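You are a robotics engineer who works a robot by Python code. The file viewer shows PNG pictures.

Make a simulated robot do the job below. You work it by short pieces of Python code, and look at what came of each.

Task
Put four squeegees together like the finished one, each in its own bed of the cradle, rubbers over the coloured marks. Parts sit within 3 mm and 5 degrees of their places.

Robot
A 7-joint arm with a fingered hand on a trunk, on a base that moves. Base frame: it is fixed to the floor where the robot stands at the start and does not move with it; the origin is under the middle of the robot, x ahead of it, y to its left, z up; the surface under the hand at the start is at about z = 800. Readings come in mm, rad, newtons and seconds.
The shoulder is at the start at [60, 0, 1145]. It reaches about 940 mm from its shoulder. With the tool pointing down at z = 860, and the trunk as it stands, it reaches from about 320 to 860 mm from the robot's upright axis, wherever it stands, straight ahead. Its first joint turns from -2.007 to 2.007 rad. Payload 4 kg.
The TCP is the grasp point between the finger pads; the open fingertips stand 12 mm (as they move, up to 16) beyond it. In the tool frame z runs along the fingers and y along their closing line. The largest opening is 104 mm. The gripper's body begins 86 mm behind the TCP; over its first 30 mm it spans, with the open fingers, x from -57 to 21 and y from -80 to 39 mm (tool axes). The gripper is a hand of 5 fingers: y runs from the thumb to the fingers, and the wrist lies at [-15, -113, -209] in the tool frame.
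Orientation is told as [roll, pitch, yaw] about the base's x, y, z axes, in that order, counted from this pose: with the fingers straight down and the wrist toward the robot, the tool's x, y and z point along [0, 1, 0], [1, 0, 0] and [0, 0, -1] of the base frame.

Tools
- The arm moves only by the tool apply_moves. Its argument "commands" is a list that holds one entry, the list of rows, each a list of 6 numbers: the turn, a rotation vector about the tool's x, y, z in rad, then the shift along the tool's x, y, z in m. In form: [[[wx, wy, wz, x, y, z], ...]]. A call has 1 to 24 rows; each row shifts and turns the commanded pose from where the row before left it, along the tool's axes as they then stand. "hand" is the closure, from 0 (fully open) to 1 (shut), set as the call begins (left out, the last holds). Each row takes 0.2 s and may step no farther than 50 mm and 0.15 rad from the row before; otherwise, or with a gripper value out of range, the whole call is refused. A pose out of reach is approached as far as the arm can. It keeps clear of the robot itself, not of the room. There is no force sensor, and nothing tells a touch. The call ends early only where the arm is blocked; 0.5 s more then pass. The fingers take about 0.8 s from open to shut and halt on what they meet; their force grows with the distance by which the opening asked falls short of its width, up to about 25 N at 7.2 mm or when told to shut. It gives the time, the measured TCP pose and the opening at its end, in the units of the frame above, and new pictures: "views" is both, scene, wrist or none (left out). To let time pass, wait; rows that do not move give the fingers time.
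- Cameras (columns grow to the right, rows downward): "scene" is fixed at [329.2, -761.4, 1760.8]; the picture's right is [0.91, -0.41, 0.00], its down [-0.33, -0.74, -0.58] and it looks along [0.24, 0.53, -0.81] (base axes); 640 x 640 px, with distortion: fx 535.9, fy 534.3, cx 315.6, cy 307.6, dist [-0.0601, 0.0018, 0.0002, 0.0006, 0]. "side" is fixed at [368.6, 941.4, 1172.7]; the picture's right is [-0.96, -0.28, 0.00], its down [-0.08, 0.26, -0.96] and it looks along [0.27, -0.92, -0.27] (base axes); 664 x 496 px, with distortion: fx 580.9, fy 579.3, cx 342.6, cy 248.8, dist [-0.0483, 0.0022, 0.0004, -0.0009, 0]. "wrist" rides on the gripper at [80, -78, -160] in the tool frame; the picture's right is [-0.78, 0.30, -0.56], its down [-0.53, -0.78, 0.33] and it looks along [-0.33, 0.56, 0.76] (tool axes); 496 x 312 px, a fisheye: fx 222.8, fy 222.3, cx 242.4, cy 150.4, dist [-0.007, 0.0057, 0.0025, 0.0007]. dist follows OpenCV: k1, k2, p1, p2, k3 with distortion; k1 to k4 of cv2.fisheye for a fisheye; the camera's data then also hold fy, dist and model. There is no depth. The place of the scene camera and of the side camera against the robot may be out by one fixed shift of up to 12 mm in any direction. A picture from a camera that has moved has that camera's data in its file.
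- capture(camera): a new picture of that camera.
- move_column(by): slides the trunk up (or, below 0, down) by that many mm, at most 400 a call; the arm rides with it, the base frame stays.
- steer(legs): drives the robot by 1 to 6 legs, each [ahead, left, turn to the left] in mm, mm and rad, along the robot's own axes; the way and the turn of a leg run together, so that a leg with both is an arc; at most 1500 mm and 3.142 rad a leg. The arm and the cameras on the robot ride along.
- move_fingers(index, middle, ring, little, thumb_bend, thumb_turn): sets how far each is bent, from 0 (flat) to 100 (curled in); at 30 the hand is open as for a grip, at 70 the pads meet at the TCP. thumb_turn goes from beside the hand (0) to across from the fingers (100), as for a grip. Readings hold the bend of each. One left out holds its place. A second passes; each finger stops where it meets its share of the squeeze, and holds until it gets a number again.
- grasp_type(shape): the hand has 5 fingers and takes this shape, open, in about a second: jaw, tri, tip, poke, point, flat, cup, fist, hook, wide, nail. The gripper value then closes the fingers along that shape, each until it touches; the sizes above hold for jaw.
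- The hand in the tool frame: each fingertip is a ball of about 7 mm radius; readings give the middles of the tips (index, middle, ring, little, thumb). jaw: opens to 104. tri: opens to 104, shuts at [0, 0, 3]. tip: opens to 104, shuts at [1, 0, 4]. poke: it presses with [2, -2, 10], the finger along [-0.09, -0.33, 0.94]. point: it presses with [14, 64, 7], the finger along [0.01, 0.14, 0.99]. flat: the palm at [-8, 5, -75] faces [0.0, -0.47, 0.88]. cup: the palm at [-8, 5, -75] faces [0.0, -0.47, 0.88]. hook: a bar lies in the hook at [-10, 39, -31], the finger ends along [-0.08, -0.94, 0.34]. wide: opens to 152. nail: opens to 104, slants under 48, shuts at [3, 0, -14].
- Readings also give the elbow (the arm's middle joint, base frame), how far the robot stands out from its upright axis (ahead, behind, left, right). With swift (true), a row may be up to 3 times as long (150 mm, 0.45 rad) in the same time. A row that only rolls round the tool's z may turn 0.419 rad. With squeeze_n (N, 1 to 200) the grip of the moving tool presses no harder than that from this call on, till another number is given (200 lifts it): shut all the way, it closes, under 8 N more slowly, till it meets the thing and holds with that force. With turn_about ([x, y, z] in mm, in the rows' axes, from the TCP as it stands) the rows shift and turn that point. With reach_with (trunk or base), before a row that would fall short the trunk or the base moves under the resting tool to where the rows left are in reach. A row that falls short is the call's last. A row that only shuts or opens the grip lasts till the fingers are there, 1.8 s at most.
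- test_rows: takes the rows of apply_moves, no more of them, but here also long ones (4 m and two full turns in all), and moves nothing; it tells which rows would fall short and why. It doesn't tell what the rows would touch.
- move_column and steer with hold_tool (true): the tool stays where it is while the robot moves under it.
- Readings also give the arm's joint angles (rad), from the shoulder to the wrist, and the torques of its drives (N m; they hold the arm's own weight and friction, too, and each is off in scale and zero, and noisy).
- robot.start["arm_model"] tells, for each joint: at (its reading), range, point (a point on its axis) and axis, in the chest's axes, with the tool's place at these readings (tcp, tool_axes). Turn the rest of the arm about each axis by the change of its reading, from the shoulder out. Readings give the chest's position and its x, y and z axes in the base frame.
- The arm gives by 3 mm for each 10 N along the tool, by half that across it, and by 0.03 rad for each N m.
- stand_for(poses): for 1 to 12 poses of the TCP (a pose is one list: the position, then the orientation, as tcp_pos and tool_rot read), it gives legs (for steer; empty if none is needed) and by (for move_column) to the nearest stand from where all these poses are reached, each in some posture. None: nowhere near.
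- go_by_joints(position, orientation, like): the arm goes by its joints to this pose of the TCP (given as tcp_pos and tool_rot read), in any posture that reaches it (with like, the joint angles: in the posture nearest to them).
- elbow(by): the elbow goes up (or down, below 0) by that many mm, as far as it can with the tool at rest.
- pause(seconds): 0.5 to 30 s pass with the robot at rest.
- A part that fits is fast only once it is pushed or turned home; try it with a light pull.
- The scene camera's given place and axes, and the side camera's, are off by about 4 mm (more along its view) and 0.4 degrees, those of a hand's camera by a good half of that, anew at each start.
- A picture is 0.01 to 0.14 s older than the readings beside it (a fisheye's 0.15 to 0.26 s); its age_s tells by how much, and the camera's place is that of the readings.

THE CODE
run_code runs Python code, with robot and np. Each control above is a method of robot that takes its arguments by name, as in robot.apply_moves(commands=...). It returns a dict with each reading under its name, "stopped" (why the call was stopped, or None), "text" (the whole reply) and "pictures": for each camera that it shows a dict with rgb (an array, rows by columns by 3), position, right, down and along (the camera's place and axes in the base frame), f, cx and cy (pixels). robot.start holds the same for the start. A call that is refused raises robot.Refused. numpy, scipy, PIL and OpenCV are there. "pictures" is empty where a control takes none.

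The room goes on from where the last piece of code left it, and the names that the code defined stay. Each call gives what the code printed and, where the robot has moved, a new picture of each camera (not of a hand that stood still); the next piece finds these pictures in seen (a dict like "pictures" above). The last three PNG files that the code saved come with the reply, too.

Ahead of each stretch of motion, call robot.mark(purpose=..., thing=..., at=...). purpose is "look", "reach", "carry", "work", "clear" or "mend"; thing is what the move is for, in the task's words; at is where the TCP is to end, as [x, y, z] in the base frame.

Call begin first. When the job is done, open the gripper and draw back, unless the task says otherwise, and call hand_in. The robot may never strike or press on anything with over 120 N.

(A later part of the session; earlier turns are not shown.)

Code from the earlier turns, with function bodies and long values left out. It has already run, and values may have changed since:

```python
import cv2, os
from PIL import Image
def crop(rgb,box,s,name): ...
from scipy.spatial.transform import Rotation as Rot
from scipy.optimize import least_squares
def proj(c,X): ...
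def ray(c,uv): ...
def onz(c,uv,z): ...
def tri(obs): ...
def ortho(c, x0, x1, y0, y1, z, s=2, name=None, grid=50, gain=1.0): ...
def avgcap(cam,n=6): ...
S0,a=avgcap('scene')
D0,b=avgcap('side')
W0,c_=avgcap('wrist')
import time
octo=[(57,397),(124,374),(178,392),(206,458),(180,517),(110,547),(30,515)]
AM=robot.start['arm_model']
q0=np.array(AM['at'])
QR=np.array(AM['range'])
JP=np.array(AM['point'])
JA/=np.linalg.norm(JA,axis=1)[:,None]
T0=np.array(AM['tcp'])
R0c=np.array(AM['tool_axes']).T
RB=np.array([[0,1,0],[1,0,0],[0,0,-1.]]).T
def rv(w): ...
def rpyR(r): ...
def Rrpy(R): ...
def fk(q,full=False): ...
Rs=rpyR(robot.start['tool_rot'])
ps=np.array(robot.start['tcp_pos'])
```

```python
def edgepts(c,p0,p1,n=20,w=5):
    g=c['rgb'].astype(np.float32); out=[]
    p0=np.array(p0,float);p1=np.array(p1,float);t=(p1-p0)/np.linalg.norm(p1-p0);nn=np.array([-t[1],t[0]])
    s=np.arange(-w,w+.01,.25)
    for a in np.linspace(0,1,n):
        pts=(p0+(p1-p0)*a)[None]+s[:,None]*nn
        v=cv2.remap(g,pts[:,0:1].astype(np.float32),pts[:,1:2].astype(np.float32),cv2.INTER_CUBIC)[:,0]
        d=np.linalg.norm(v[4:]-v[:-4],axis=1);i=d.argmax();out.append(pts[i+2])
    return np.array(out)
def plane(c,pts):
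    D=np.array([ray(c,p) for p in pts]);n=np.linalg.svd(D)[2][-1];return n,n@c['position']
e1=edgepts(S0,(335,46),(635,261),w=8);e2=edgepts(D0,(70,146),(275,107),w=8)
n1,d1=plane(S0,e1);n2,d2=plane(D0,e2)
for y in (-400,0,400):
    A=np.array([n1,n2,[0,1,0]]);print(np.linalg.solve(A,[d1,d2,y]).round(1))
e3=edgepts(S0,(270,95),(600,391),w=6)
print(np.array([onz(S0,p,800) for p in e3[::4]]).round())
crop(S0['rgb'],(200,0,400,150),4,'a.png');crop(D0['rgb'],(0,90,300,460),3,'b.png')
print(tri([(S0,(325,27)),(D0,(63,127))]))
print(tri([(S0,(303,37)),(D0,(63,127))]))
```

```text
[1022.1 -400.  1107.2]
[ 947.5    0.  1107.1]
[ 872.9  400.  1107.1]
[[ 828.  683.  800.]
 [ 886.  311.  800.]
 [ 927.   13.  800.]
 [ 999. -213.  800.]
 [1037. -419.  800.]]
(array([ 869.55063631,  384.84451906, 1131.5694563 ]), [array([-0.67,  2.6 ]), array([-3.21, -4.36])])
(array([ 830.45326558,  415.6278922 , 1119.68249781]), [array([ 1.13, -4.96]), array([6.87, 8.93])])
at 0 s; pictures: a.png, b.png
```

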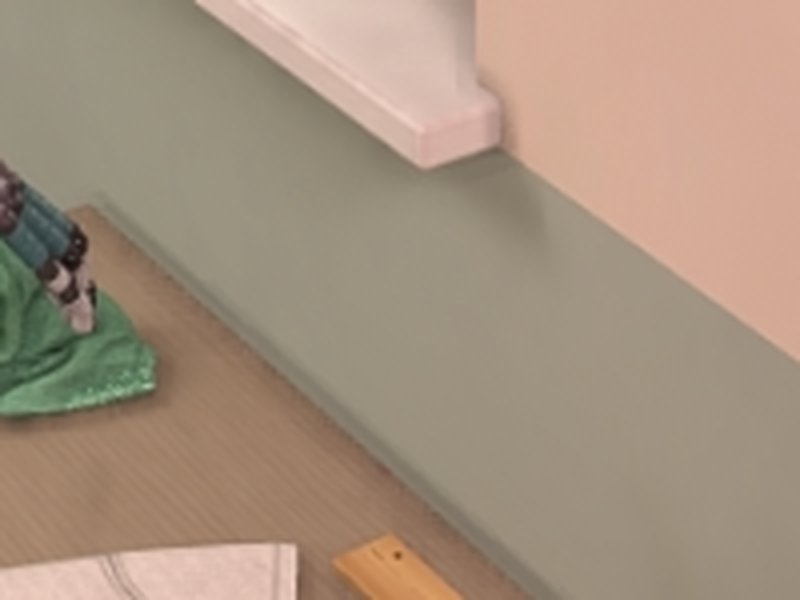

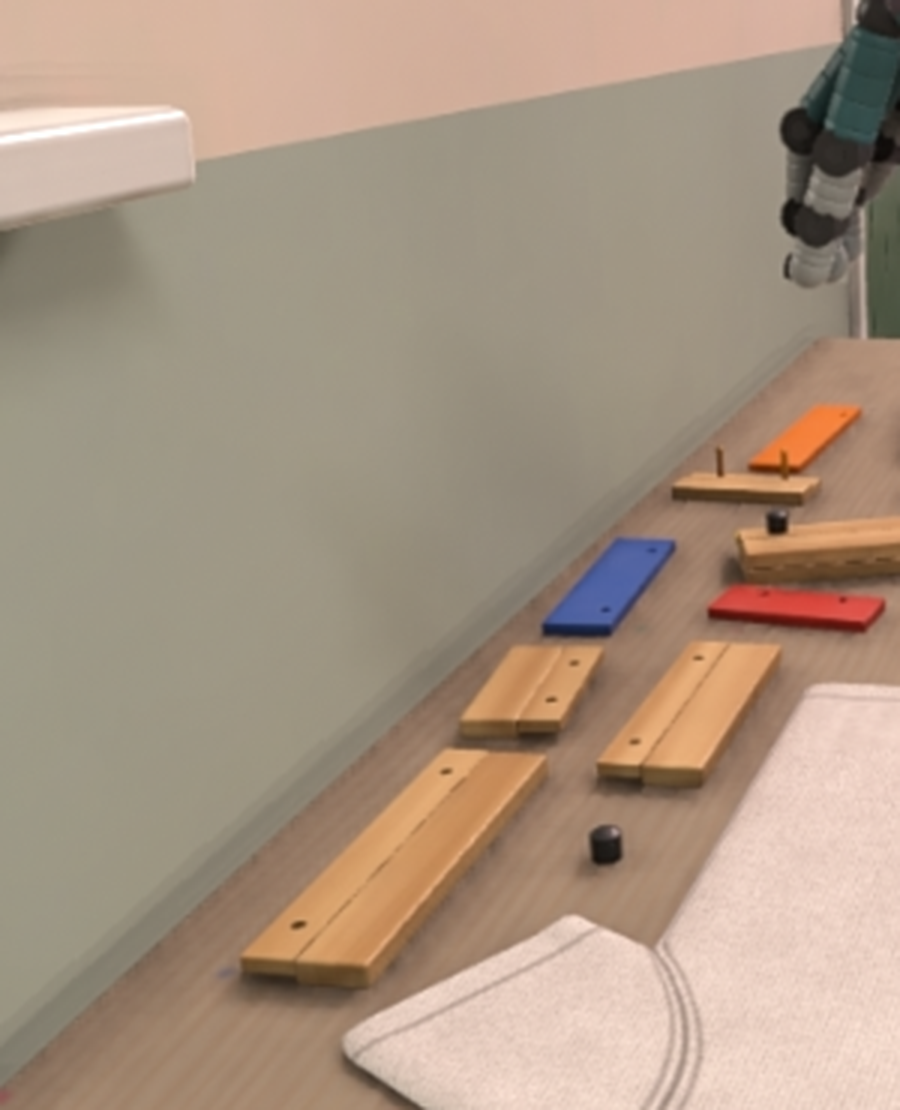

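```python
from scipy.spatial.transform import Slerp
D2R=np.pi/180
def Ryaw(deg,pitch=0,roll=0): return rpyR([roll*D2R,pitch*D2R,deg*D2R])
ST={'r':robot.start}
def cur():
    r=ST['r']; return np.array(r['tcp_pos'],float),rpyR(r['tool_rot'])
def yawof(R): return np.degrees(np.arctan2(R[1,1],R[0,1]))
def rows_from(poses,p,R):
    rows=[]
    for p1,R1 in poses:
        rows.append(list(Rot.from_matrix(R.T@R1).as_rotvec())+list(R.T@(p1-p)/1000)); p,R=p1,R1
    return [[float(v) for v in r] for r in rows]
def path(way,vmax=45.,wmax=0.14,vend=None,blend=True):
    """way: list of [x,y,z,yaw,(pitch,roll)] in mm/deg, first = start. Rounded corners, eased ends. Returns poses, one per row."""
    W=np.array([list(w)+[0]*(6-len(w)) for w in way],float)
    pts=W
    if blend and len(W)>2:
        L=[W[0]]
        for i in range(1,len(W)-1):
            a,b,c=W[i-1],W[i],W[i+1]
            la=max(np.linalg.norm((b-a)[:3]),1e-6);lc=max(np.linalg.norm((c-b)[:3]),1e-6)
            r=min(0.45*la,0.45*lc,60)
            A=b+(a-b)*r/la;C=b+(c-b)*r/lc
            for t in np.linspace(0,1,9): L.append((1-t)**2*A+2*t*(1-t)*b+t*t*C)
        L.append(W[-1]);pts=np.array(L)
    d=np.diff(pts,axis=0)
    cost=np.maximum(np.linalg.norm(d[:,:3],axis=1)/vmax,np.linalg.norm(d[:,3:],axis=1)*D2R/wmax)
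    s=np.r_[0,np.cumsum(cost)];tot=s[-1]
    if tot<1e-9: n=1;steps=np.array([1.])
    else:
        n=1
        while True:
            i=np.arange(n);steps=np.minimum(1,np.minimum((i+1)*0.5,(n-i)*0.36))
            if steps.sum()>=tot: break
            n+=1
    ss=np.cumsum(steps)/steps.sum()*tot
    out=[]
    for t in ss:
        w=np.array([np.interp(t,s+np.arange(len(s))*1e-12,pts[:,k]) for k in range(6)]) if tot>1e-9 else pts[-1]
        out.append((w[:3],Ryaw(w[3],w[4],w[5])))
    return out
def pose6(p,R,near=None):
    r=np.degrees(Rrpy(R)); y=r[2]
    if near is not None: y=near+(y-near+180)%360-180
    return [p[0],p[1],p[2],y,r[1],r[0]]
def test(way):
    p,R=cur()
    ps=path([pose6(p,R)]+way,vmax=150,wmax=0.5)
    return robot.test_rows(commands=[rows_from(ps,p,R)])['text']
def ik(p,R,stand=(0,0,0),zc=1144.5,n=30,seed=0):
    Rz=rv([0,0,stand[2]*D2R]);pc=Rz.T@(np.array(p,float)-[stand[0],stand[1],zc]);Rc=Rz.T@R
    rng=np.random.default_rng(seed);sol=[]
    for k in range(n):
        q=np.array([rng.uniform(-1.5,1.5),rng.uniform(0,1.5),rng.uniform(-1.3,1.3),rng.uniform(.5,2),rng.uniform(-1,1),rng.uniform(.3,1.5),rng.uniform(-2.5,2.5)])
        for it in range(60):
            t,Rr,P_,A_=fk(q,True);e=np.r_[(pc-t)/200,Rot.from_matrix(Rc@Rr.T).as_rotvec()]
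            if np.linalg.norm(e)<1e-3:break
            J=np.vstack([np.cross(A_,t-P_).T/200,A_.T]);dq=J.T@np.linalg.solve(J@J.T+1e-3*np.eye(6),e)
            q=np.clip(q+dq*min(1,.4/np.abs(dq).max()),QR[:,0],QR[:,1])
        if np.linalg.norm(e)<1e-3: sol.append((np.minimum(q-QR[:,0],QR[:,1]-q).min(),q))
    sol.sort(key=lambda a:-a[0]);return sol
for nm,p,y,st in [('orange base',(365,-42,812),-148,(0,0,0)),('orange bed',(508,-516,820),-80,(0,0,0)),('blue base',(607,8,812),99,(0,0,0)),('green base',(290,135,812),2,(0,-160,0)),('redbed rev',(463,-256,820),100,(140,-100,0)),('redbed rev',(463,-256,820),100,(100,-300,0))]:
    s=ik(p,Ryaw(y),st,n=15);print(nm,len(s),[(round(m,2),q.round(2).tolist()) for m,q in s[:2]])
print(test([[430,60,960,-110],[365,-42,900,-148],[365,-42,812,-148],[365,-42,900,-148],[508,-516,900,-80],[508,-516,820,-80]]))
```

```text
orange base 15 [(np.float64(0.78), [-0.87, 1.35, -0.99, 1.87, 0.78, 1.14, 2.04]), (np.float64(0.66), [-0.64, 1.11, -0.67, 1.87, 0.39, 0.96, 2.34])]
orange bed 10 [(np.float64(1.1), [0.83, 1.2, 0.11, 1.13, -1.12, 0.49, 1.51]), (np.float64(1.1), [0.78, 1.2, 0.02, 1.13, -1.01, 0.45, 1.46])]
blue base 12 [(np.float64(0.94), [0.53, 1.38, 0.73, 1.07, -0.15, 1.07, -1.88]), (np.float64(0.93), [0.56, 1.41, 0.83, 1.07, -0.27, 1.08, -1.82])]
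green base 11 [(np.float64(0.48), [-0.71, 0.97, 0.48, 2.17, 1.19, -0.96, -0.33]), (np.float64(0.48), [-0.4, 1.17, 0.81, 2.17, 1.08, -1.27, -0.49])]
redbed rev 13 [(np.float64(0.59), [1.36, 1.15, 0.79, 1.87, -0.43, 0.92, -2.13]), (np.float64(0.58), [1.15, 1.01, 0.52, 1.87, -0.07, 0.87, -2.42])]
redbed rev 12 [(np.float64(0.6), [0.8, 1.06, 0.7, 2.05, -0.07, 0.49, -1.98]), (np.float64(0.6), [0.6, 0.95, 0.47, 2.05, 0.4, 0.53, -2.39])]
every row is in reach
fingertips at the last pose, as now bent (base frame): [[524.0, -572.0, 814.0], [508.0, -576.0, 813.0], [491.0, -579.0, 817.0], [476.0, -580.0, 836.0], [498.0, -458.0, 815.0]]
at 0 s; pictures: scene, wrist, side
```

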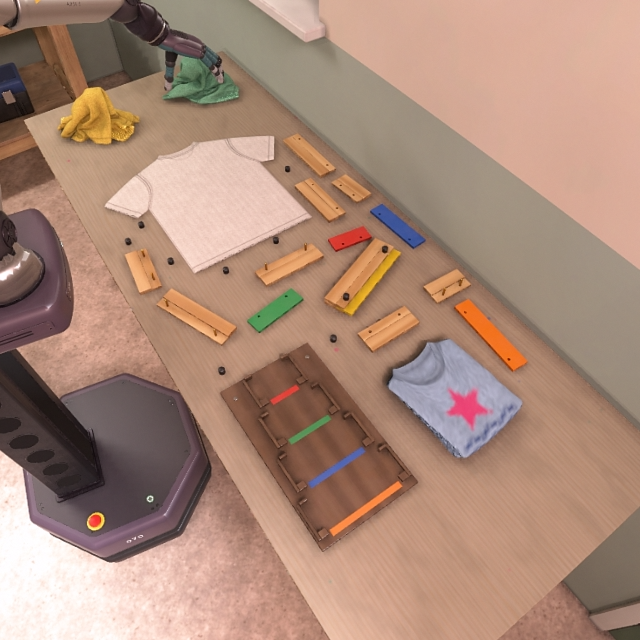

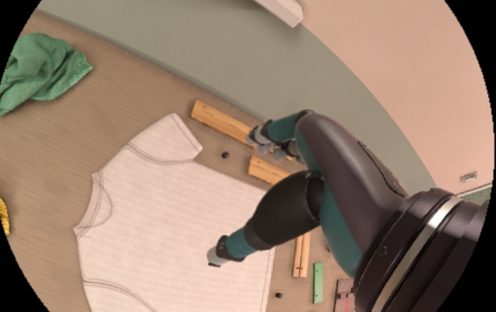

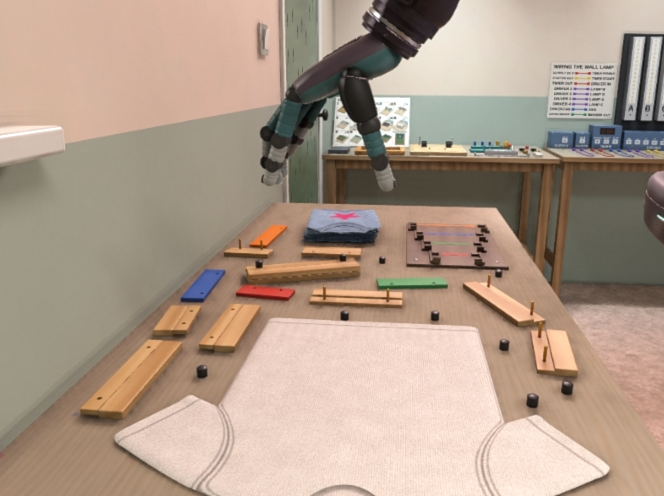

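```python
LIB=r'''
def box(x0,x1,y0,y1,z0,z1,lab,top=None):
    F=[([(x0,y0,z0),(x0,y1,z0),(x0,y1,z1),(x0,y0,z1)],(-1,0,0),lab+'a'),([(x1,y0,z0),(x1,y1,z0),(x1,y1,z1),(x1,y0,z1)],(1,0,0),lab+'b'),
       ([(x0,y0,z0),(x1,y0,z0),(x1,y0,z1),(x0,y0,z1)],(0,-1,0),lab+'c'),([(x0,y1,z0),(x1,y1,z0),(x1,y1,z1),(x0,y1,z1)],(0,1,0),lab+'d'),
       ([(x0,y0,z1),(x1,y0,z1),(x1,y1,z1),(x0,y1,z1)],(0,0,1),top or lab+'t')]
    return [(subdiv(p),np.array(n,float),l) for p,n,l in F]
def subdiv(p):
    p=np.array(p,float);o=[]
    for a,b in zip(p,np.roll(p,-1,0)):
        n=int(np.abs(b-a).max()//12)+1;o.append(a+(b-a)*(np.arange(n)/n)[:,None])
    return np.vstack(o)
def rect(x0,x1,y0,y1,z,lab): return [(subdiv([(x0,y0,z),(x1,y0,z),(x1,y1,z),(x0,y1,z)]),np.array([0,0,1.]),lab)]
_t=np.arange(24)*np.pi/12
def disk(x,y,r,z,lab): return [(np.c_[x+r*np.cos(_t),y+r*np.sin(_t),np.full(24,float(z))],np.array([0,0,1.]),lab)]
def hull(x,y,rz,lab): return [(np.vstack([disk(x,y,r,z,lab)[0][0] for r,z in rz]),None,lab)]
LEN={'r':100,'g':130,'b':160,'o':190}
DIM=dict(dl=0.,e=25.,wb=39.,ws=11.,wf=11.,h1=10.,h2=7.,hr=6.,rb=11.,rf=32.,rh=2.5,rs=2.,hs=31.,rc=6.5,hc=14.)
# local frame: x along the part (= tool x side is -x), y to the front, z up; origin between the holes, z=0 at the lowest face
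def model(kind,col,cl,D):
    if kind=='cap': return hull(0,0,[(D['rc'],0),(D['rc'],D['hc']-1.),(D['rc']-1.2,D['hc'])],'c')
    if kind=='cradle': return cradle_model(cl,D)
    L=(LEN[col]+D['dl'])/2;s=LEN[col]/2-D['e'];F=[]
    if kind=='rub':
        F=box(-L,L,-D['rb'],D['rf'],0,D['hr'],'r')+disk(s,0,D['rh'],D['hr'],'h')+disk(-s,0,D['rh'],D['hr'],'h')
    else:
        A=box(-L,L,-D['wb'],-D['ws'],0,D['h1'],'k')
        if kind=='base': B=box(-L,L,-D['ws'],D['wf'],0,D['h2'],'n')
        else: B=box(-L,L,-D['ws'],D['wf'],D['h1']-D['h2'],D['h1'],'n')
        F=A+B if cl[1]>-D['ws'] else B+A
        for x in (-s,s):
            F+=hull(x,0,[(D['rs'],D['h2']),(D['rs'],D['hs']-1),(D['rs']-.8,D['hs'])],'s') if kind=='base' else disk(x,0,D['rh'],D['h1'],'h')
    return F
def camR(c): return np.stack([c['right'],c['down'],c['along']],1)
def setcam(c,C,R):
    d=dict(c);d['position']=C;d['right'],d['down'],d['along']=R.T;return d
def camfix(c,v):
    U,_,V=np.linalg.svd(camR(c));R=U@V
    return setcam(c,c['position']+R@v[:3],R@rv(np.array(v[3:6])/1000))
def Rpart(front): return rv([0,0,(front-90)*D2R])
def facepolys(F,p,R,c):
    cl=R.T@(c['position']-p);out=[]
    F=[f for f in F if f[1] is None or (cl-f[0][0])@f[1]>0]
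    uv=proj(c,np.vstack([f[0] for f in F])@R.T+p);i=0
    for P_,n,l in F:
        u=uv[i:i+len(P_)];i+=len(P_)
        if n is None: u=cv2.convexHull(u.astype(np.float32))[:,0]
        out.append((u,l))
    return out
SS=6
def raster(polys,roi,labs):
    x0,y0,w,h=roi;M=np.zeros((h*SS,w*SS),np.uint8)
    for u,l in polys:
        if l in labs: cv2.fillPoly(M,[np.round(((u-[x0,y0]+.5)*SS-.5)*16).astype(np.int32)],labs[l],shift=4)
    K=max(labs.values())+1
    key=(w,h)
    if key not in _IDX:
        if len(_IDX)>20:_IDX.clear()
        _IDX[key]=((np.arange(h*SS)//SS)[:,None]*w+(np.arange(w*SS)//SS)[None]).astype(np.int32)
    return (np.bincount((_IDX[key]*K+M).ravel(),minlength=w*h*K).reshape(h,w,K)/SS**2).astype(np.float32)
_IDX={}
def gb(a,s):
    if a.ndim==3 and a.shape[2]>4: return np.concatenate([cv2.GaussianBlur(np.ascontiguousarray(a[...,i:i+4]),(0,0),s).reshape(a.shape[0],a.shape[1],-1) for i in range(0,a.shape[2],4)],2)
    return cv2.GaussianBlur(a,(0,0),s).reshape(a.shape)
def linz(mk,p,R,c,D,dims=(),extra=0.,mask=None,psf=None,dof=(0,1,2,3,4,5),dbg=False,sig=4.):
    """normal equations for [dx,dy,dz (mm, world), rx,ry,rz (0.01 rad)] + dims"""
    psf=psf or (0.7 if c['model']=='fisheye' else 0.55)
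    mod=lambda D_: mk(R.T@(c['position']-p),D_)
    F=mod(D);pl=facepolys(F,p,R,c);U=np.vstack([u for u,l in pl]);H_,W_=c['rgb'].shape[:2];m=int(7+2*extra)
    x0=max(int(U[:,0].min())-m,0);y0=max(int(U[:,1].min())-m,0);x1=min(int(U[:,0].max())+m,W_);y1=min(int(U[:,1].max())+m,H_)
    if x1-x0<8 or y1-y0<8: return None
    roi=(x0,y0,x1-x0,y1-y0);labs={}
    for u,l in pl: labs.setdefault(l,len(labs)+1)
    I=c['rgb'][y0:y1,x0:x1].astype(np.float32)
    if extra>0:I=gb(I,extra)
    s=float(np.hypot(psf,extra));cov=gb(raster(pl,roi,labs),s);K=cov.shape[2]
    w0=np.ones(I.shape[:2],np.float32)
    if mask is not None: w0=w0*(~mask[y0:y1,x0:x1])
    if w0.sum()<20: return None
    w0=w0*np.clip(gb(1-cov[...,0],2.5+extra)*8,0,1)
    A=cov.reshape(-1,K)*np.sqrt(w0).reshape(-1,1);mean=(I*w0[...,None]).sum((0,1))/(w0.sum()+1e-6)
    g=np.linalg.solve(A.T@A+.01*np.eye(K),A.T@((I-mean)*np.sqrt(w0)[...,None]).reshape(-1,3))+mean
    col=np.broadcast_to(np.clip(g,0,255).astype(np.float32),I.shape[:2]+(K,3)).copy();w=w0.copy();sg=sig+extra
    r=I-np.einsum('hwk,hwkc->hwc',cov,col)
    for it in range(3):
        for k in range(K):
            ck=cov[...,k];a=w*ck**3;r+=ck[...,None]*col[:,:,k]
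            col[:,:,k]=np.clip((gb(a[...,None]*r,sg)+1e-4*col[:,:,k])/(gb(a*ck,sg)+1e-4)[...,None],0,255);r-=ck[...,None]*col[:,:,k]
        w=w0/(1+(r**2).sum(2)/45.**2)
    pxmm=c['f']/np.linalg.norm(p-c['position']);h=0.35/pxmm;J=[]
    rad=max(np.linalg.norm(np.vstack([f[0] for f in F]),axis=1).max(),10)
    def img(p_,R_,F_): return gb(raster(facepolys(F_,p_,R_,c),roi,labs),s)
    for i in list(dof)+list(dims):
        if isinstance(i,str): d=(img(p,R,mod({**D,i:D[i]+h}))-img(p,R,mod({**D,i:D[i]-h})))/(2*h)
        elif i<3: e=np.eye(3)[i]*h;d=(img(p+e,R,F)-img(p-e,R,F))/(2*h)
        else: a=1.5*h/rad;e=np.eye(3)[i-3]*a;d=(img(p,rv(e)@R,F)-img(p,rv(-e)@R,F))/(2*a)*0.01
        J.append((np.einsum('hwk,hwkc->hwc',d,col)*np.sqrt(w)[...,None]).ravel())
    J=np.array(J,float);rr=(r*np.sqrt(w)[...,None]).ravel()
    sn=25.
    out=(J@J.T/sn**2,J@rr/sn**2,float(np.sqrt((rr**2).sum()/3/(w.sum()+1e-6))))
    return out+(I,I-r) if dbg else out
def MK(kind,col): return lambda cl,D: model(kind,col,cl,D)
def fitpose(mk,p,R,cams,D=None,dof=(0,1,5),sched=(2,2,1,1,0,0,0),dims=(),prior=None,verbose=False):
    """cams: list of cam or (cam,mask)"""
    D=dict(D or DIM);p=np.array(p,float);n=len(dof)+len(dims);tot=np.zeros(n)
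    pr=np.array(prior if prior is not None else [20.]*n,float)
    for ex in sched:
        H=np.diag(1/pr**2);g=-tot/pr**2
        for c in cams:
            c,mask=c if isinstance(c,tuple) else (c,None)
            o=linz(mk,p,R,c,D,dims,ex,mask,dof=dof)
            if o: H=H+o[0];g=g+o[1]
        d=np.linalg.solve(H,g)*1.2;d*=min(1,(2+2*ex)/max(np.abs(d).max(),1e-9));tot+=d
        v=np.zeros(6);v[list(dof)]=d[:len(dof)];p=p+v[:3];R=rv(v[3:]*.01)@R
        for k,x in zip(dims,d[len(dof):]):D[k]+=x
        if verbose: print(ex,d.round(2))
    return p,R,D,np.sqrt(np.diag(np.linalg.inv(H)))
def front(R): return float(np.degrees(np.arctan2(R[1,1],R[0,1])))
def overlay(c,items,name=None,box_=None,s=4,pad=15,pts=(),gamma=1.):
    pls=[]
    for mk,p,R,*D in items: pls+=facepolys(mk(R.T@(c['position']-p),D[0] if D else DIM),p,R,c)
    H_,W_=c['rgb'].shape[:2]
    if box_ is None:
        U=np.vstack([u for u,l in pls]);box_=(max(int(U[:,0].min())-pad,0),max(int(U[:,1].min())-pad,0),min(int(U[:,0].max())+pad,W_),min(int(U[:,1].max())+pad,H_))
    x0,y0,x1,y1=box_;im=cv2.resize(c['rgb'][y0:y1,x0:x1],None,fx=s,fy=s,interpolation=cv2.INTER_CUBIC)
    if gamma!=1: im=(255*(im/255.)**gamma).astype(np.uint8)
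    o=im.copy()
    for u,l in pls: cv2.polylines(o,[np.round(((u-[x0,y0]+.5)*s-.5)*16).astype(np.int32)],True,(0,255,255),1,cv2.LINE_AA,4)
    im=cv2.addWeighted(im,.45,o,.55,0)
    for X in pts:
        u=((proj(c,X)-[x0,y0]+.5)*s-.5).round().astype(int);cv2.drawMarker(im,(int(u[0]),int(u[1])),(255,0,255),cv2.MARKER_CROSS,7,1)
    if name: Image.fromarray(im).save(name)
    return im
def sheet(ims,name,W=1300):
    rows=[];r=[];x=0
    for im in ims:
        if r and x+im.shape[1]>W: rows.append(r);r=[];x=0
        r.append(im);x+=im.shape[1]+4
    rows.append(r);Wm=max(sum(i.shape[1]+4 for i in r) for r in rows);out=np.zeros((sum(max(i.shape[0] for i in r)+4 for r in rows),Wm,3),np.uint8);y=0
    for r in rows:
        x=0
        for i in r: out[y:y+i.shape[0],x:x+i.shape[1]]=i;x+=i.shape[1]+4
        y+=max(i.shape[0] for i in r)+4
    Image.fromarray(out).save(name)
'''
exec(LIB)
def o2w(u,v): return np.array([1050-v/1.1,520-u/1.1])
holes={'top_o':((93,256),(245,230),10),'top_b':((307,305),(426,284),10),'top_r':((344,233),(396,217),-163),'top_g':((817,305),(833,393),99),
 'rub_b':((496,186),(613,158),13),'rub_o':((878,156),(1032,138),6),'rub_r':((553,274),(555,328),91),'rub_g':((654,533),(683,616),-72),
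 'base_b':((535,427),(555,546),99),'base_o':((564,809),(693,728),-148),'base_g':((381,824),(468,818),2),'base_r':((803,122),(811,176),-82)}
OBJ={}
t=time.time()
for k,(a,b,fr) in holes.items():
    kind,col=k.split('_');z={'top':10,'rub':6,'base':7}[kind]
    A=onz(S0,proj(S0,np.r_[o2w(*a),800]),800+z);B=onz(S0,proj(S0,np.r_[o2w(*b),800]),800+z)
    p=(A+B)/2;p[2]=800
    p,R,_,sd=fitpose(MK(kind,col),p,Rpart(fr),[S0],sched=(1,1,0,0))
    OBJ[k]=dict(mk=MK(kind,col),p=p,R=R);print(k,round(np.linalg.norm(A-B),1),p.round(1),round(front(R),1),sd.round(2))
for i,uv in enumerate([(260,803),(307,850),(424,763),(513,642),(469,486),(212,346),(814,480),(789,745)]):
    p=onz(S0,proj(S0,np.r_[o2w(*uv),800]),807);p[2]=800
    p,R,_,sd=fitpose(MK('cap',''),p,np.eye(3),[S0],dof=(0,1),sched=(1,1,0,0));OBJ['cap_%d'%i]=dict(mk=MK('cap',''),p=p,R=R);print(i,p.round(1))
print(time.time()-t)
items=lambda keys=None:[(o['mk'],o['p'],o['R']) for k,o in OBJ.items() if keys is None or k in keys]
overlay(S0,items(),'a.png',s=3);overlay(D0,items(),'b.png',s=2)
```

```text
top_o 138.7 [822.6 354.5 800. ] 10.5 [0.17 0.25 0.31]
top_b 108.7 [775.  177.5 800. ] 10.4 [0.1  0.19 0.21]
top_r 48.9 [840.5 173.6 800. ] -163.4 [0.14 0.21 0.44]
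top_g 80.5 [ 728.9 -236.3  800. ] 99.8 [0.11 0.09 0.23]
rub_b 108.7 [890.6  11.1 800. ] 13.4 [0.09 0.16 0.19]
rub_o 140.1 [ 913.1 -350.6  800. ] 6.8 [0.06 0.12 0.1 ]
rub_r 48.8 [773.5  11.6 800. ] 91.8 [0.14 0.11 0.37]
rub_g 79.4 [526.2 -92.3 800. ] -71.0 [0.11 0.08 0.2 ]
base_b 108.9 [605.   17.7 800. ] 100.4 [0.11 0.1  0.18]
base_o 137.5 [351.6 -55.7 800. ] -148.2 [0.07 0.1  0.09]
base_g 78.7 [303.1 129.3 800. ] 2.8 [0.09 0.16 0.24]
base_r 49.3 [ 910.1 -216.6  800. ] -82.4 [0.11 0.07 0.24]
0 [319.9 275.8 800. ]
1 [277.4 233.1 800. ]
2 [355.8 128.  800. ]
3 [465.6  47.2 800. ]
4 [606.3  87.8 800. ]
5 [732.7 319.3 800. ]
6 [ 612.1 -224.   800. ]
7 [ 372.6 -201.2  800. ]
1.850428581237793
at 0 s; pictures: a.png, b.png
```

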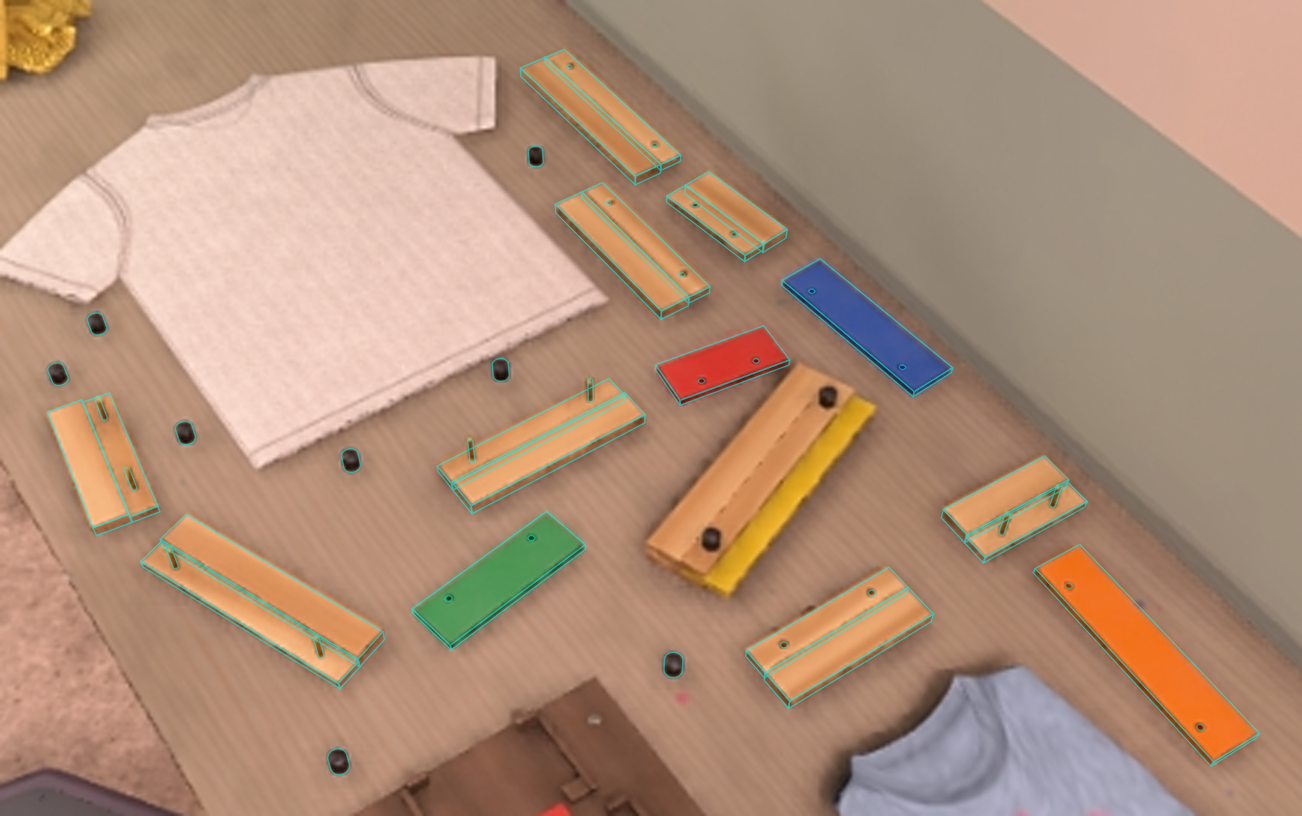

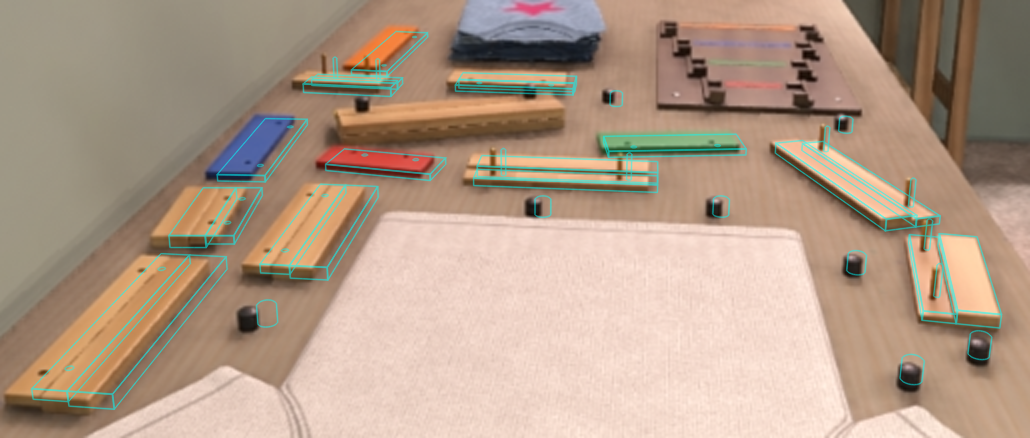

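```python
LIB2=r'''
CAL={'scene':np.zeros(6),'side':np.zeros(6),'wrist':np.zeros(6)}
G={'tz':800.}
def vcam(v,cal=None,own=None):
    c=camfix(v['raw'],(cal if cal is not None else CAL)[v['cam']])
    o=v.get('own') if own is None else own
    if o is not None:
        t=v['tcp'];Q=rv(o[3:]/1000);c=setcam(c,t+o[:3]+Q@(c['position']-t),Q@camR(c))
    return c
def blob(c,uv,r=7,dark=True):
    u,v=np.round(uv).astype(int);g=c['rgb'][v-r:v+r+1,u-r:u+r+1].astype(float).mean(2)
    w=np.clip(np.median(g)*.75-g,0,None);yy,xx=np.mgrid[-r:r+1,-r:r+1]
    return np.array([u+(w*xx).sum()/w.sum(),v+(w*yy).sum()/w.sum()])
def psqrt(H,floor):
    # information with a noise floor (mm, 0.01 rad)
    C=np.linalg.inv(H+np.eye(len(H))*1e-4)+np.diag(floor**2)
    return np.linalg.cholesky(np.linalg.inv(C)).T
def ba(views,sched=(1,0,0),fixed=(),verbose=True,sown=(.5,1.5)):
    """views: dict(raw,cam,objs,[own,tcp,mask]); objects lie flat at tz+dz"""
    for ex in sched:
        M=[]
        for vi,v in enumerate(views):
            c=vcam(v)
            for k in v['objs']:
                o=OBJ[k];r=linz(o['mk'],o['p'],o['R'],c,DIM,(),ex,v.get('mask'))
                if r is None: continue
                H,g=r[:2];d=np.linalg.solve(H+np.eye(6)*1e-2,g)*1.1
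                px=np.linalg.norm(o['p']-c['position'])/c['f']
                M.append((vi,k,psqrt(H,np.r_[[.15*px]*3,[.15*px]*3]),d,camR(c).T@(o['p']-c['position']),camR(c).T@o['R'],camR(c)))
        keys=sorted({m[1] for m in M}-set(fixed));ow=[i for i,v in enumerate(views) if v.get('own') is not None]
        x0=np.concatenate([CAL['scene'],CAL['side'],CAL['wrist'],[G['tz']]]+[[OBJ[k]['p'][0],OBJ[k]['p'][1],front(OBJ[k]['R'])] for k in keys]+[views[i]['own'] for i in ow])
        def unpack(x):
            cal={'scene':x[:6],'side':x[6:12],'wrist':x[12:18]};n=19+3*len(keys)
            po={k:(np.array([x[19+3*i],x[20+3*i],x[18]+OBJ[k].get('dz',0)]),Rpart(x[21+3*i])) for i,k in enumerate(keys)}
            for k in fixed: po[k]=(OBJ[k]['p'],OBJ[k]['R'])
            return cal,po,{i:x[n+6*j:n+6*j+6] for j,i in enumerate(ow)}
        def res(x,split=False):
            cal,po,own=unpack(x);cs=[vcam(v,cal,own.get(i)) for i,v in enumerate(views)];cs=[(c['position'],camR(c)) for c in cs];r=[]
            for vi,k,L,d,t0,Q0,Rc0 in M:
                C,Rc=cs[vi];p,R=po[k];E=Rc0@(Rc.T@R@Q0.T)@Rc0.T
                e=L@(np.r_[Rc0@(Rc.T@(p-C)-t0),50*np.array([E[2,1]-E[1,2],E[0,2]-E[2,0],E[1,0]-E[0,1]])]-d)
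                r.append(e if split else e/(1+(e@e)/16)**.25)
            if split: return r
            r+=[cal['scene']/[8,8,9,6,6,6],cal['side']/[8,8,9,6,6,6],cal['wrist']/[2,2,3,4,4,4],[(x[18]-800)/10],(x[19:19+3*len(keys)]-x0[19:19+3*len(keys)])/50]
            r+=[own[i]/([sown[0]]*3+[sown[1]]*3) for i in ow]
            return np.concatenate(r)
        s=least_squares(res,x0,method='trf',x_scale=1.,max_nfev=8,diff_step=None)
        cal,po,own=unpack(s.x);CAL.update({k:v.copy() for k,v in cal.items()});G['tz']=s.x[18]
        for k in keys: OBJ[k]['p'],OBJ[k]['R']=po[k]
        for k,o in OBJ.items():
            if k not in keys and k not in fixed and not o.get('free'): o['p']=np.r_[o['p'][:2],G['tz']+o.get('dz',0)]
        for i in ow: views[i]['own']=own[i].copy()
    if verbose:
        sd=np.sqrt(np.diag(np.linalg.inv(s.jac.T@s.jac)))
        for j,k in enumerate(('scene','side','wrist')): print(k,CAL[k].round(2),sd[6*j:6*j+6].round(1))
        print('tz',round(G['tz'],2),sd[18].round(2),'cost',round(s.cost,1),'n',len(M))
        print('bad:',[(views[m[0]].get('name'),m[1],round(float(np.linalg.norm(e)),1)) for m,e in zip(M,res(s.x,True)) if np.linalg.norm(e)>4])
def fitdims(views,dims,kinds,n=2):
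    for it in range(n):
        Hs=np.eye(len(dims))/4;gs=np.zeros(len(dims))
        for v in views:
            c=vcam(v)
            for k in v['objs']:
                if k.split('_')[0] not in kinds: continue
                o=OBJ[k];r=linz(o['mk'],o['p'],o['R'],c,DIM,dims,0,v.get('mask'),dof=(0,1,5))
                if r is None: continue
                H,g=r[:2];A=np.linalg.inv(H[:3,:3]+np.eye(3)/.5**2)
                Hs+=H[3:,3:]-H[3:,:3]@A@H[:3,3:];gs+=g[3:]-H[3:,:3]@A@g[:3]
        d=np.linalg.solve(Hs,gs)
        for k,x in zip(dims,d): DIM[k]+=float(x)
    print({k:(round(DIM[k],2),round(float(s),2)) for k,s in zip(dims,np.sqrt(np.diag(np.linalg.inv(Hs))))})
'''
exec(LIB2)
sidecap=[(532,400),(567,387),(504,345),(435,316),(345,315),(202,371),(382,260),(499,273)]
obs=[(proj(S0,OBJ['cap_%d'%i]['p']+[0,0,7]),blob(D0,sidecap[i],9 if i<6 else 6)) for i in range(8)]
def f(x):
    a=camfix(S0,x[:6]);b=camfix(D0,x[6:12])
    return np.r_[np.concatenate([proj(b,onz(a,u,x[12]+7))-v for u,v in obs])/.3,x[:12]/([8,8,9,6,6,6]*2),(x[12]-800)/10]
s=least_squares(f,np.r_[np.zeros(12),800.]);print(s.x.round(1),s.fun[:16].round(1))
CAL['scene']=s.x[:6].copy();CAL['side']=s.x[6:12].copy();G['tz']=s.x[12]
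VS=dict(raw=S0,cam='scene',objs=list(OBJ),name='S0');VD=dict(raw=D0,cam='side',objs=list(OBJ),name='D0')
for k,o in OBJ.items(): o['p']=onz(vcam(VS),proj(S0,o['p']+[0,0,7]),G['tz']+7)-[0,0,7]
t=time.time();ba([VS,VD],sched=(1,1,0));print(time.time()-t)
fitdims([VS,VD],('dl','e','wb','ws','wf','h1','h2','hr','rb','rf','rh','rs','hs','rc','hc'),('top','rub','base','cap'))
ba([VS,VD],sched=(0,))
overlay(vcam(VD),items(),'b.png',s=3)
overlay(camfix(W0,CAL['wrist']),items(),'a.png',s=4)
```

```text
[ 1.300e+00 -4.300e+00 -1.400e+00 -4.000e-01 -3.400e+00  2.300e+00
  2.800e+00 -1.200e+00  1.400e+00 -1.000e+01  1.600e+00  2.600e+00
  7.933e+02] [-0.3  0.7  0.9 -0.9 -0.6 -1.5  0.4 -2.5 -1.7  2.1  0.5  0.6  1.2 -3.3
 -0.3  4.8]
scene [ 0.44 -4.92 -1.58 -0.5  -2.65  1.37] [5.9 5.2 5.2 0.8 2.1 2.9]
side [ 2.48 -0.41  2.43 -9.44  2.03  0.37] [5.9 5.1 5.3 0.4 3.4 1.1]
wrist [-0.  0.  0. -0.  0. -0.] [2. 2. 3. 4. 4. 4.]
tz 794.17 5.09 cost 146.9 n 40
bad: [('S0', 'top_o', 4.7), ('S0', 'top_r', 4.3), ('S0', 'top_g', 6.2), ('S0', 'rub_b', 5.4), ('S0', 'rub_o', 8.0), ('S0', 'rub_r', 4.4), ('S0', 'rub_g', 4.0), ('S0', 'base_g', 4.9), ('D0', 'top_r', 5.7), ('D0', 'base_b', 5.3), ('D0', 'base_g', 5.3), ('D0', 'cap_4', 4.8)]
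11.300863981246948
{'dl': (-0.27, 0.06), 'e': (25.03, 0.04), 'wb': (40.19, 0.05), 'ws': (11.5, 0.05), 'wf': (10.91, 0.05), 'h1': (10.9, 0.03), 'h2': (7.4, 0.03), 'hr': (7.32, 0.05), 'rb': (10.0, 0.11), 'rf': (30.86, 0.11), 'rh': (2.54, 0.06), 'rs': (2.09, 0.03), 'hs': (30.16, 0.15), 'rc': (6.5, 0.02), 'hc': (13.26, 0.08)}
scene [ 0.43 -4.78 -2.35 -0.23 -2.29  0.91] [5.9 5.2 5.2 0.7 2.1 2.9]
side [ 2.18  0.49  2.31 -7.88  2.16 -0.13] [5.9 5.1 5.3 0.4 3.4 1.1]
wrist [-0.  0.  0.  0. -0. -0.] [2. 2. 3. 4. 4. 4.]
tz 794.82 5.08 cost 76.0 n 40
bad: [('D0', 'base_b', 4.0), ('D0', 'cap_4', 4.8)]
at 0 s; pictures: b.png, a.png
```

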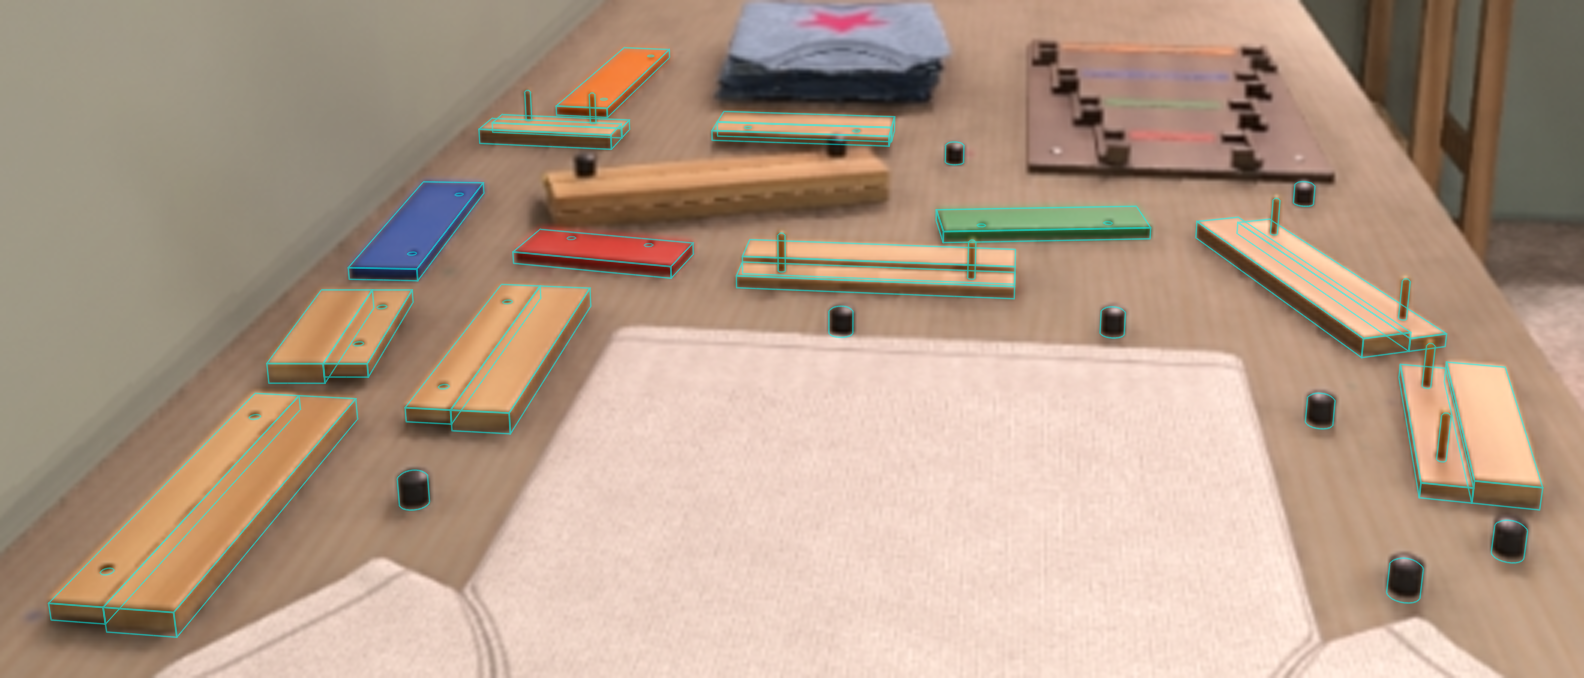

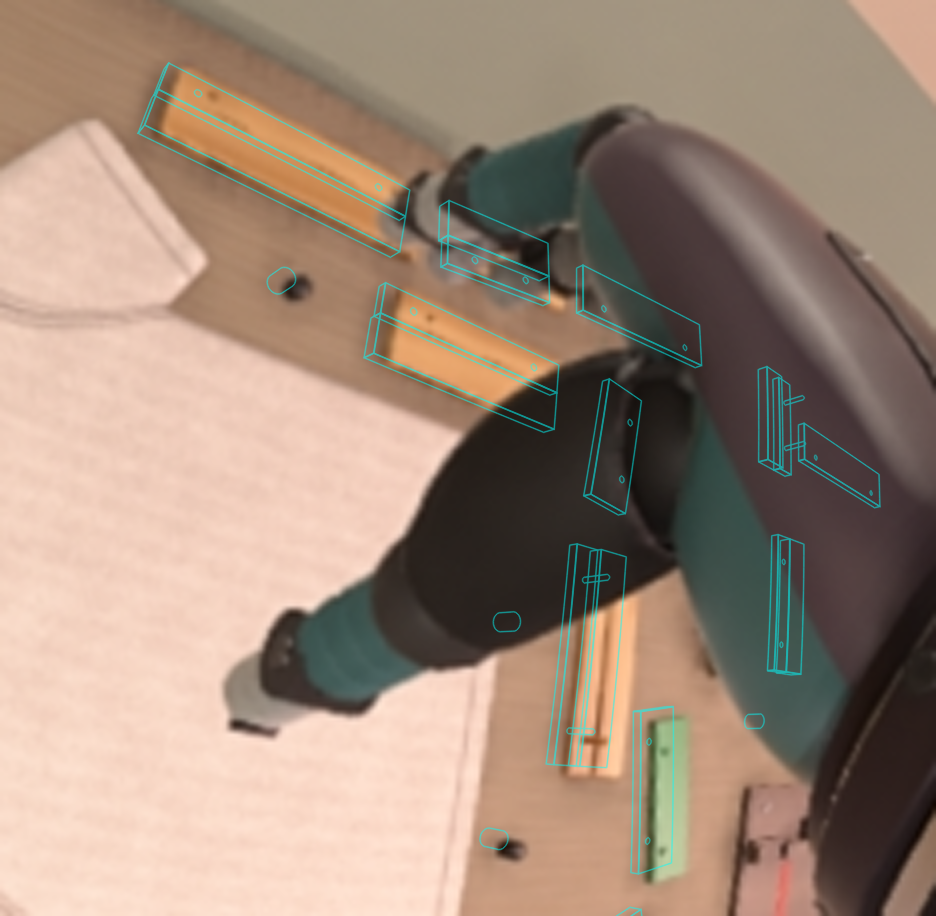

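```python
VIEWS=[]
CMD={'w':pose6(*cur())}
def keep(r):
    ST['r']=r
    if r.get('stopped'): print('STOPPED',r['stopped'])
    return r
def show(tips=False):
    r=ST['r'];p,R=cur();w=np.array(pose6(p,R,CMD['w'][3]))
    print('t',r['time_s'],'tcp',w.round(2).tolist(),'err',(w-CMD['w']).round(2).tolist(),'width',r['gripper_width'],'q',np.round(r['joint angles'],2).tolist(),'chest',r['chest position'])
    if tips: print('  bend',r['bend'],'tips',r['fingertips'],'tau',r['joint torques'])
def full6(w): return [float(x) for x in list(w)+[0]*(6-len(w))]
def run(poses,hand=None,**kw):
    w=CMD['w'];p,R=np.array(w[:3]),Ryaw(*w[3:]);rows=rows_from(poses,p,R)
    n=int(np.ceil(len(rows)/24));m=int(np.ceil(len(rows)/n));near=w[3]
    for i in range(0,len(rows),m):
        a=dict(commands=[rows[i:i+m]],**kw)
        if hand is not None and i==0:a['hand']=float(hand)
        r=keep(robot.apply_moves(**a))
        for q in poses[i:i+m]: CMD['w']=pose6(*q,near=CMD['w'][3])
        if r['stopped'] or 'short' in r['text'].split('time_s')[0]:
            print(r['text'][:400]);raise RuntimeError('move ended early')
    return r
def go(way,hand=None,vmax=45.,wmax=.14,**kw):
    return run(path([CMD['w']]+[full6(w) for w in way],vmax,wmax),hand,**kw)
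def snap(name,cams=('wrist',),n=3):
    out={}
    for cam in cams:
        c,_=avgcap(cam,n if cam=='wrist' else 1);p,R=cur()
        v=dict(raw=c,cam=cam,name=name+cam[0:2],objs=[],tcp=p,Rt=R,tips=np.array(ST['r']['fingertips']),cmd=list(CMD['w']),own=np.zeros(6) if cam=='wrist' else None)
        VIEWS.append(v);out[cam]=v
    return out if len(cams)>1 else v
ALL=('wrist','scene','side')
V0=snap('start',ALL,6)
robot.mark(purpose='reach',thing='base half of the orange squeegee',at=[370,-44,806])
r=go([[465,165,975,-70]],hand=0.3);print(r['text']);show(True)
V1=snap('m1',ALL)
for v in (V0['wrist'],V1['wrist']):
    print(v['Rt'].T@(v['raw']['position']-v['tcp']),(v['Rt'].T@camR(v['raw'])).round(4).tolist())
```

```text
time_s: 3.6
tcp_pos: [465.4, 163.8, 973.9]
tool_rot: [0.002, 0.001, -1.222]
gripper_width: 72.9
shape: jaw
bend: [42.0, 42.0, 42.0, 42.0, 42.0, 99.0]
fingertips: [[6.1, 42.0, 4.7], [-10.9, 43.8, 5.0], [-26.4, 44.4, 0.4], [-42.9, 45.6, -13.1], [-0.3, -44.7, 3.0]]
joint angles: [-1.396, 0.913, -1.068, 1.78, 0.168, 0.935, 1.625]
joint torques: [-0.6, -14.0, -6.75, -5.66, -0.85, -0.22, -0.35]
elbow: [108.0, 274.7, 1360.5]
joints allow a turn about the tool's z of: [2.094, -1.571]
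trunk travel left (down, up): [-725.0, 265.0]
robot x, y, heading: [-0.8, 0.0, 0.003]
stands out: [501.0, 276.0, 347.0, 276.0]
chest position: [2.0, 1.9, 1144.5]
chest axes: [[1.0, 0.0, -0.0009], [0.0, 1.0, -0.0019], [0.0009, 0.0019, 1.0]]
t 3.6 tcp [465.4, 163.8, 973.9, -70.02, 0.06, 0.11] err [0.4, -1.2, -1.1, -0.02, 0.06, 0.11] width 72.9 q [-1.4, 0.91, -1.07, 1.78, 0.17, 0.94, 1.62] chest [2.0, 1.9, 1144.5]
  bend [42.0, 42.0, 42.0, 42.0, 42.0, 99.0] tips [[6.1, 42.0, 4.7], [-10.9, 43.8, 5.0], [-26.4, 44.4, 0.4], [-42.9, 45.6, -13.1], [-0.3, -44.7, 3.0]] tau [-0.6, -14.0, -6.75, -5.66, -0.85, -0.22, -0.35]
[  79.52384071  -78.7        -158.83928594] [[-0.7772, -0.5335, -0.3338], [0.2948, -0.7771, 0.556], [-0.5561, 0.3336, 0.7613]]
[  79.36600597  -77.07537974 -159.36459122] [[-0.775, -0.5353, -0.3359], [0.2957, -0.777, 0.5558], [-0.5585, 0.3315, 0.7604]]
at 4 s; pictures: scene, wrist, side
```

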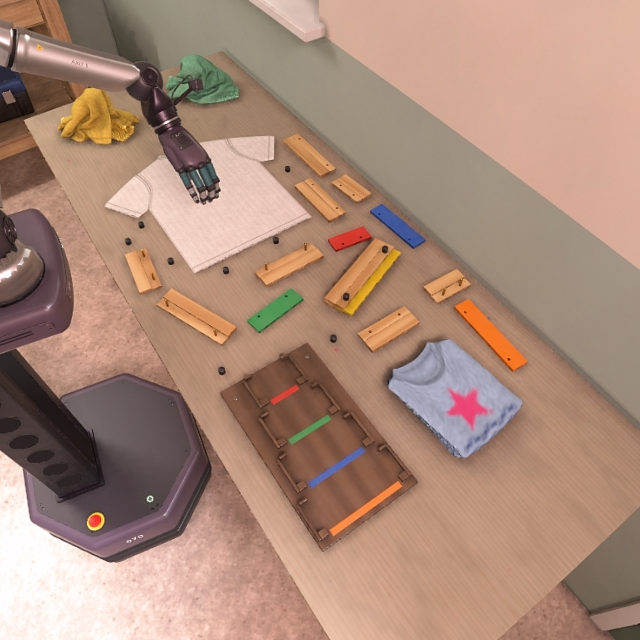

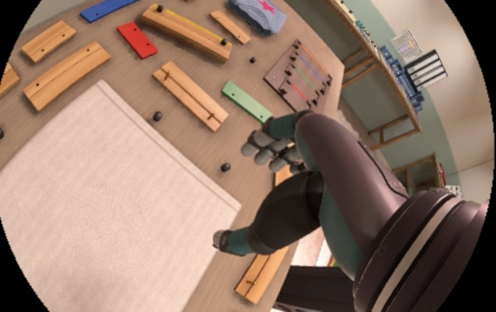

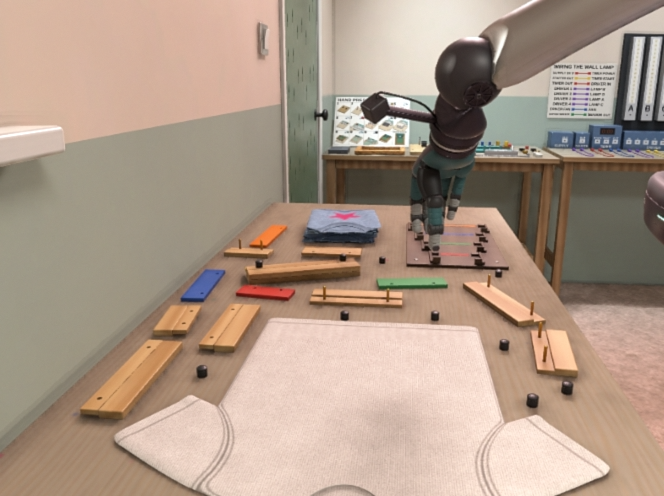

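```python
r=go([[385,-25,880,-140],[371,-43,855,-148]]);show(True)
V2=snap('m2',ALL)
v=V2['wrist'];print(v['Rt'].T@(v['raw']['position']-v['tcp']),(v['Rt'].T@camR(v['raw'])).round(4).tolist())
overlay(vcam(V1['wrist']),items(),'a.png',box_=(0,0,330,312),s=3)
overlay(vcam(V2['wrist']),items(),'b.png',box_=(0,0,400,312),s=3)
```

```text
t 6.5 tcp [370.1, -44.1, 854.4, -147.88, 0.11, 0.0] err [-0.9, -1.1, -0.6, 0.12, 0.11, 0.0] width 72.9 q [-0.84, 1.19, -0.99, 1.9, 0.63, 1.14, 2.08] chest [1.9, 1.2, 1145.5]
  bend [42.0, 42.0, 42.0, 42.0, 42.0, 99.0] tips [[6.1, 42.0, 4.7], [-10.9, 43.8, 5.0], [-26.4, 44.4, 0.4], [-42.9, 45.6, -13.1], [-0.3, -44.7, 3.0]] tau [-0.77, -14.28, -6.24, -2.72, -0.74, 0.22, -0.38]
[  80.13208737  -78.12131258 -158.94407537] [[-0.776, -0.5339, -0.3357], [0.2949, -0.7777, 0.5551], [-0.5575, 0.3318, 0.7611]]
at 6 s; pictures: scene, wrist, side, a.png, b.png
```

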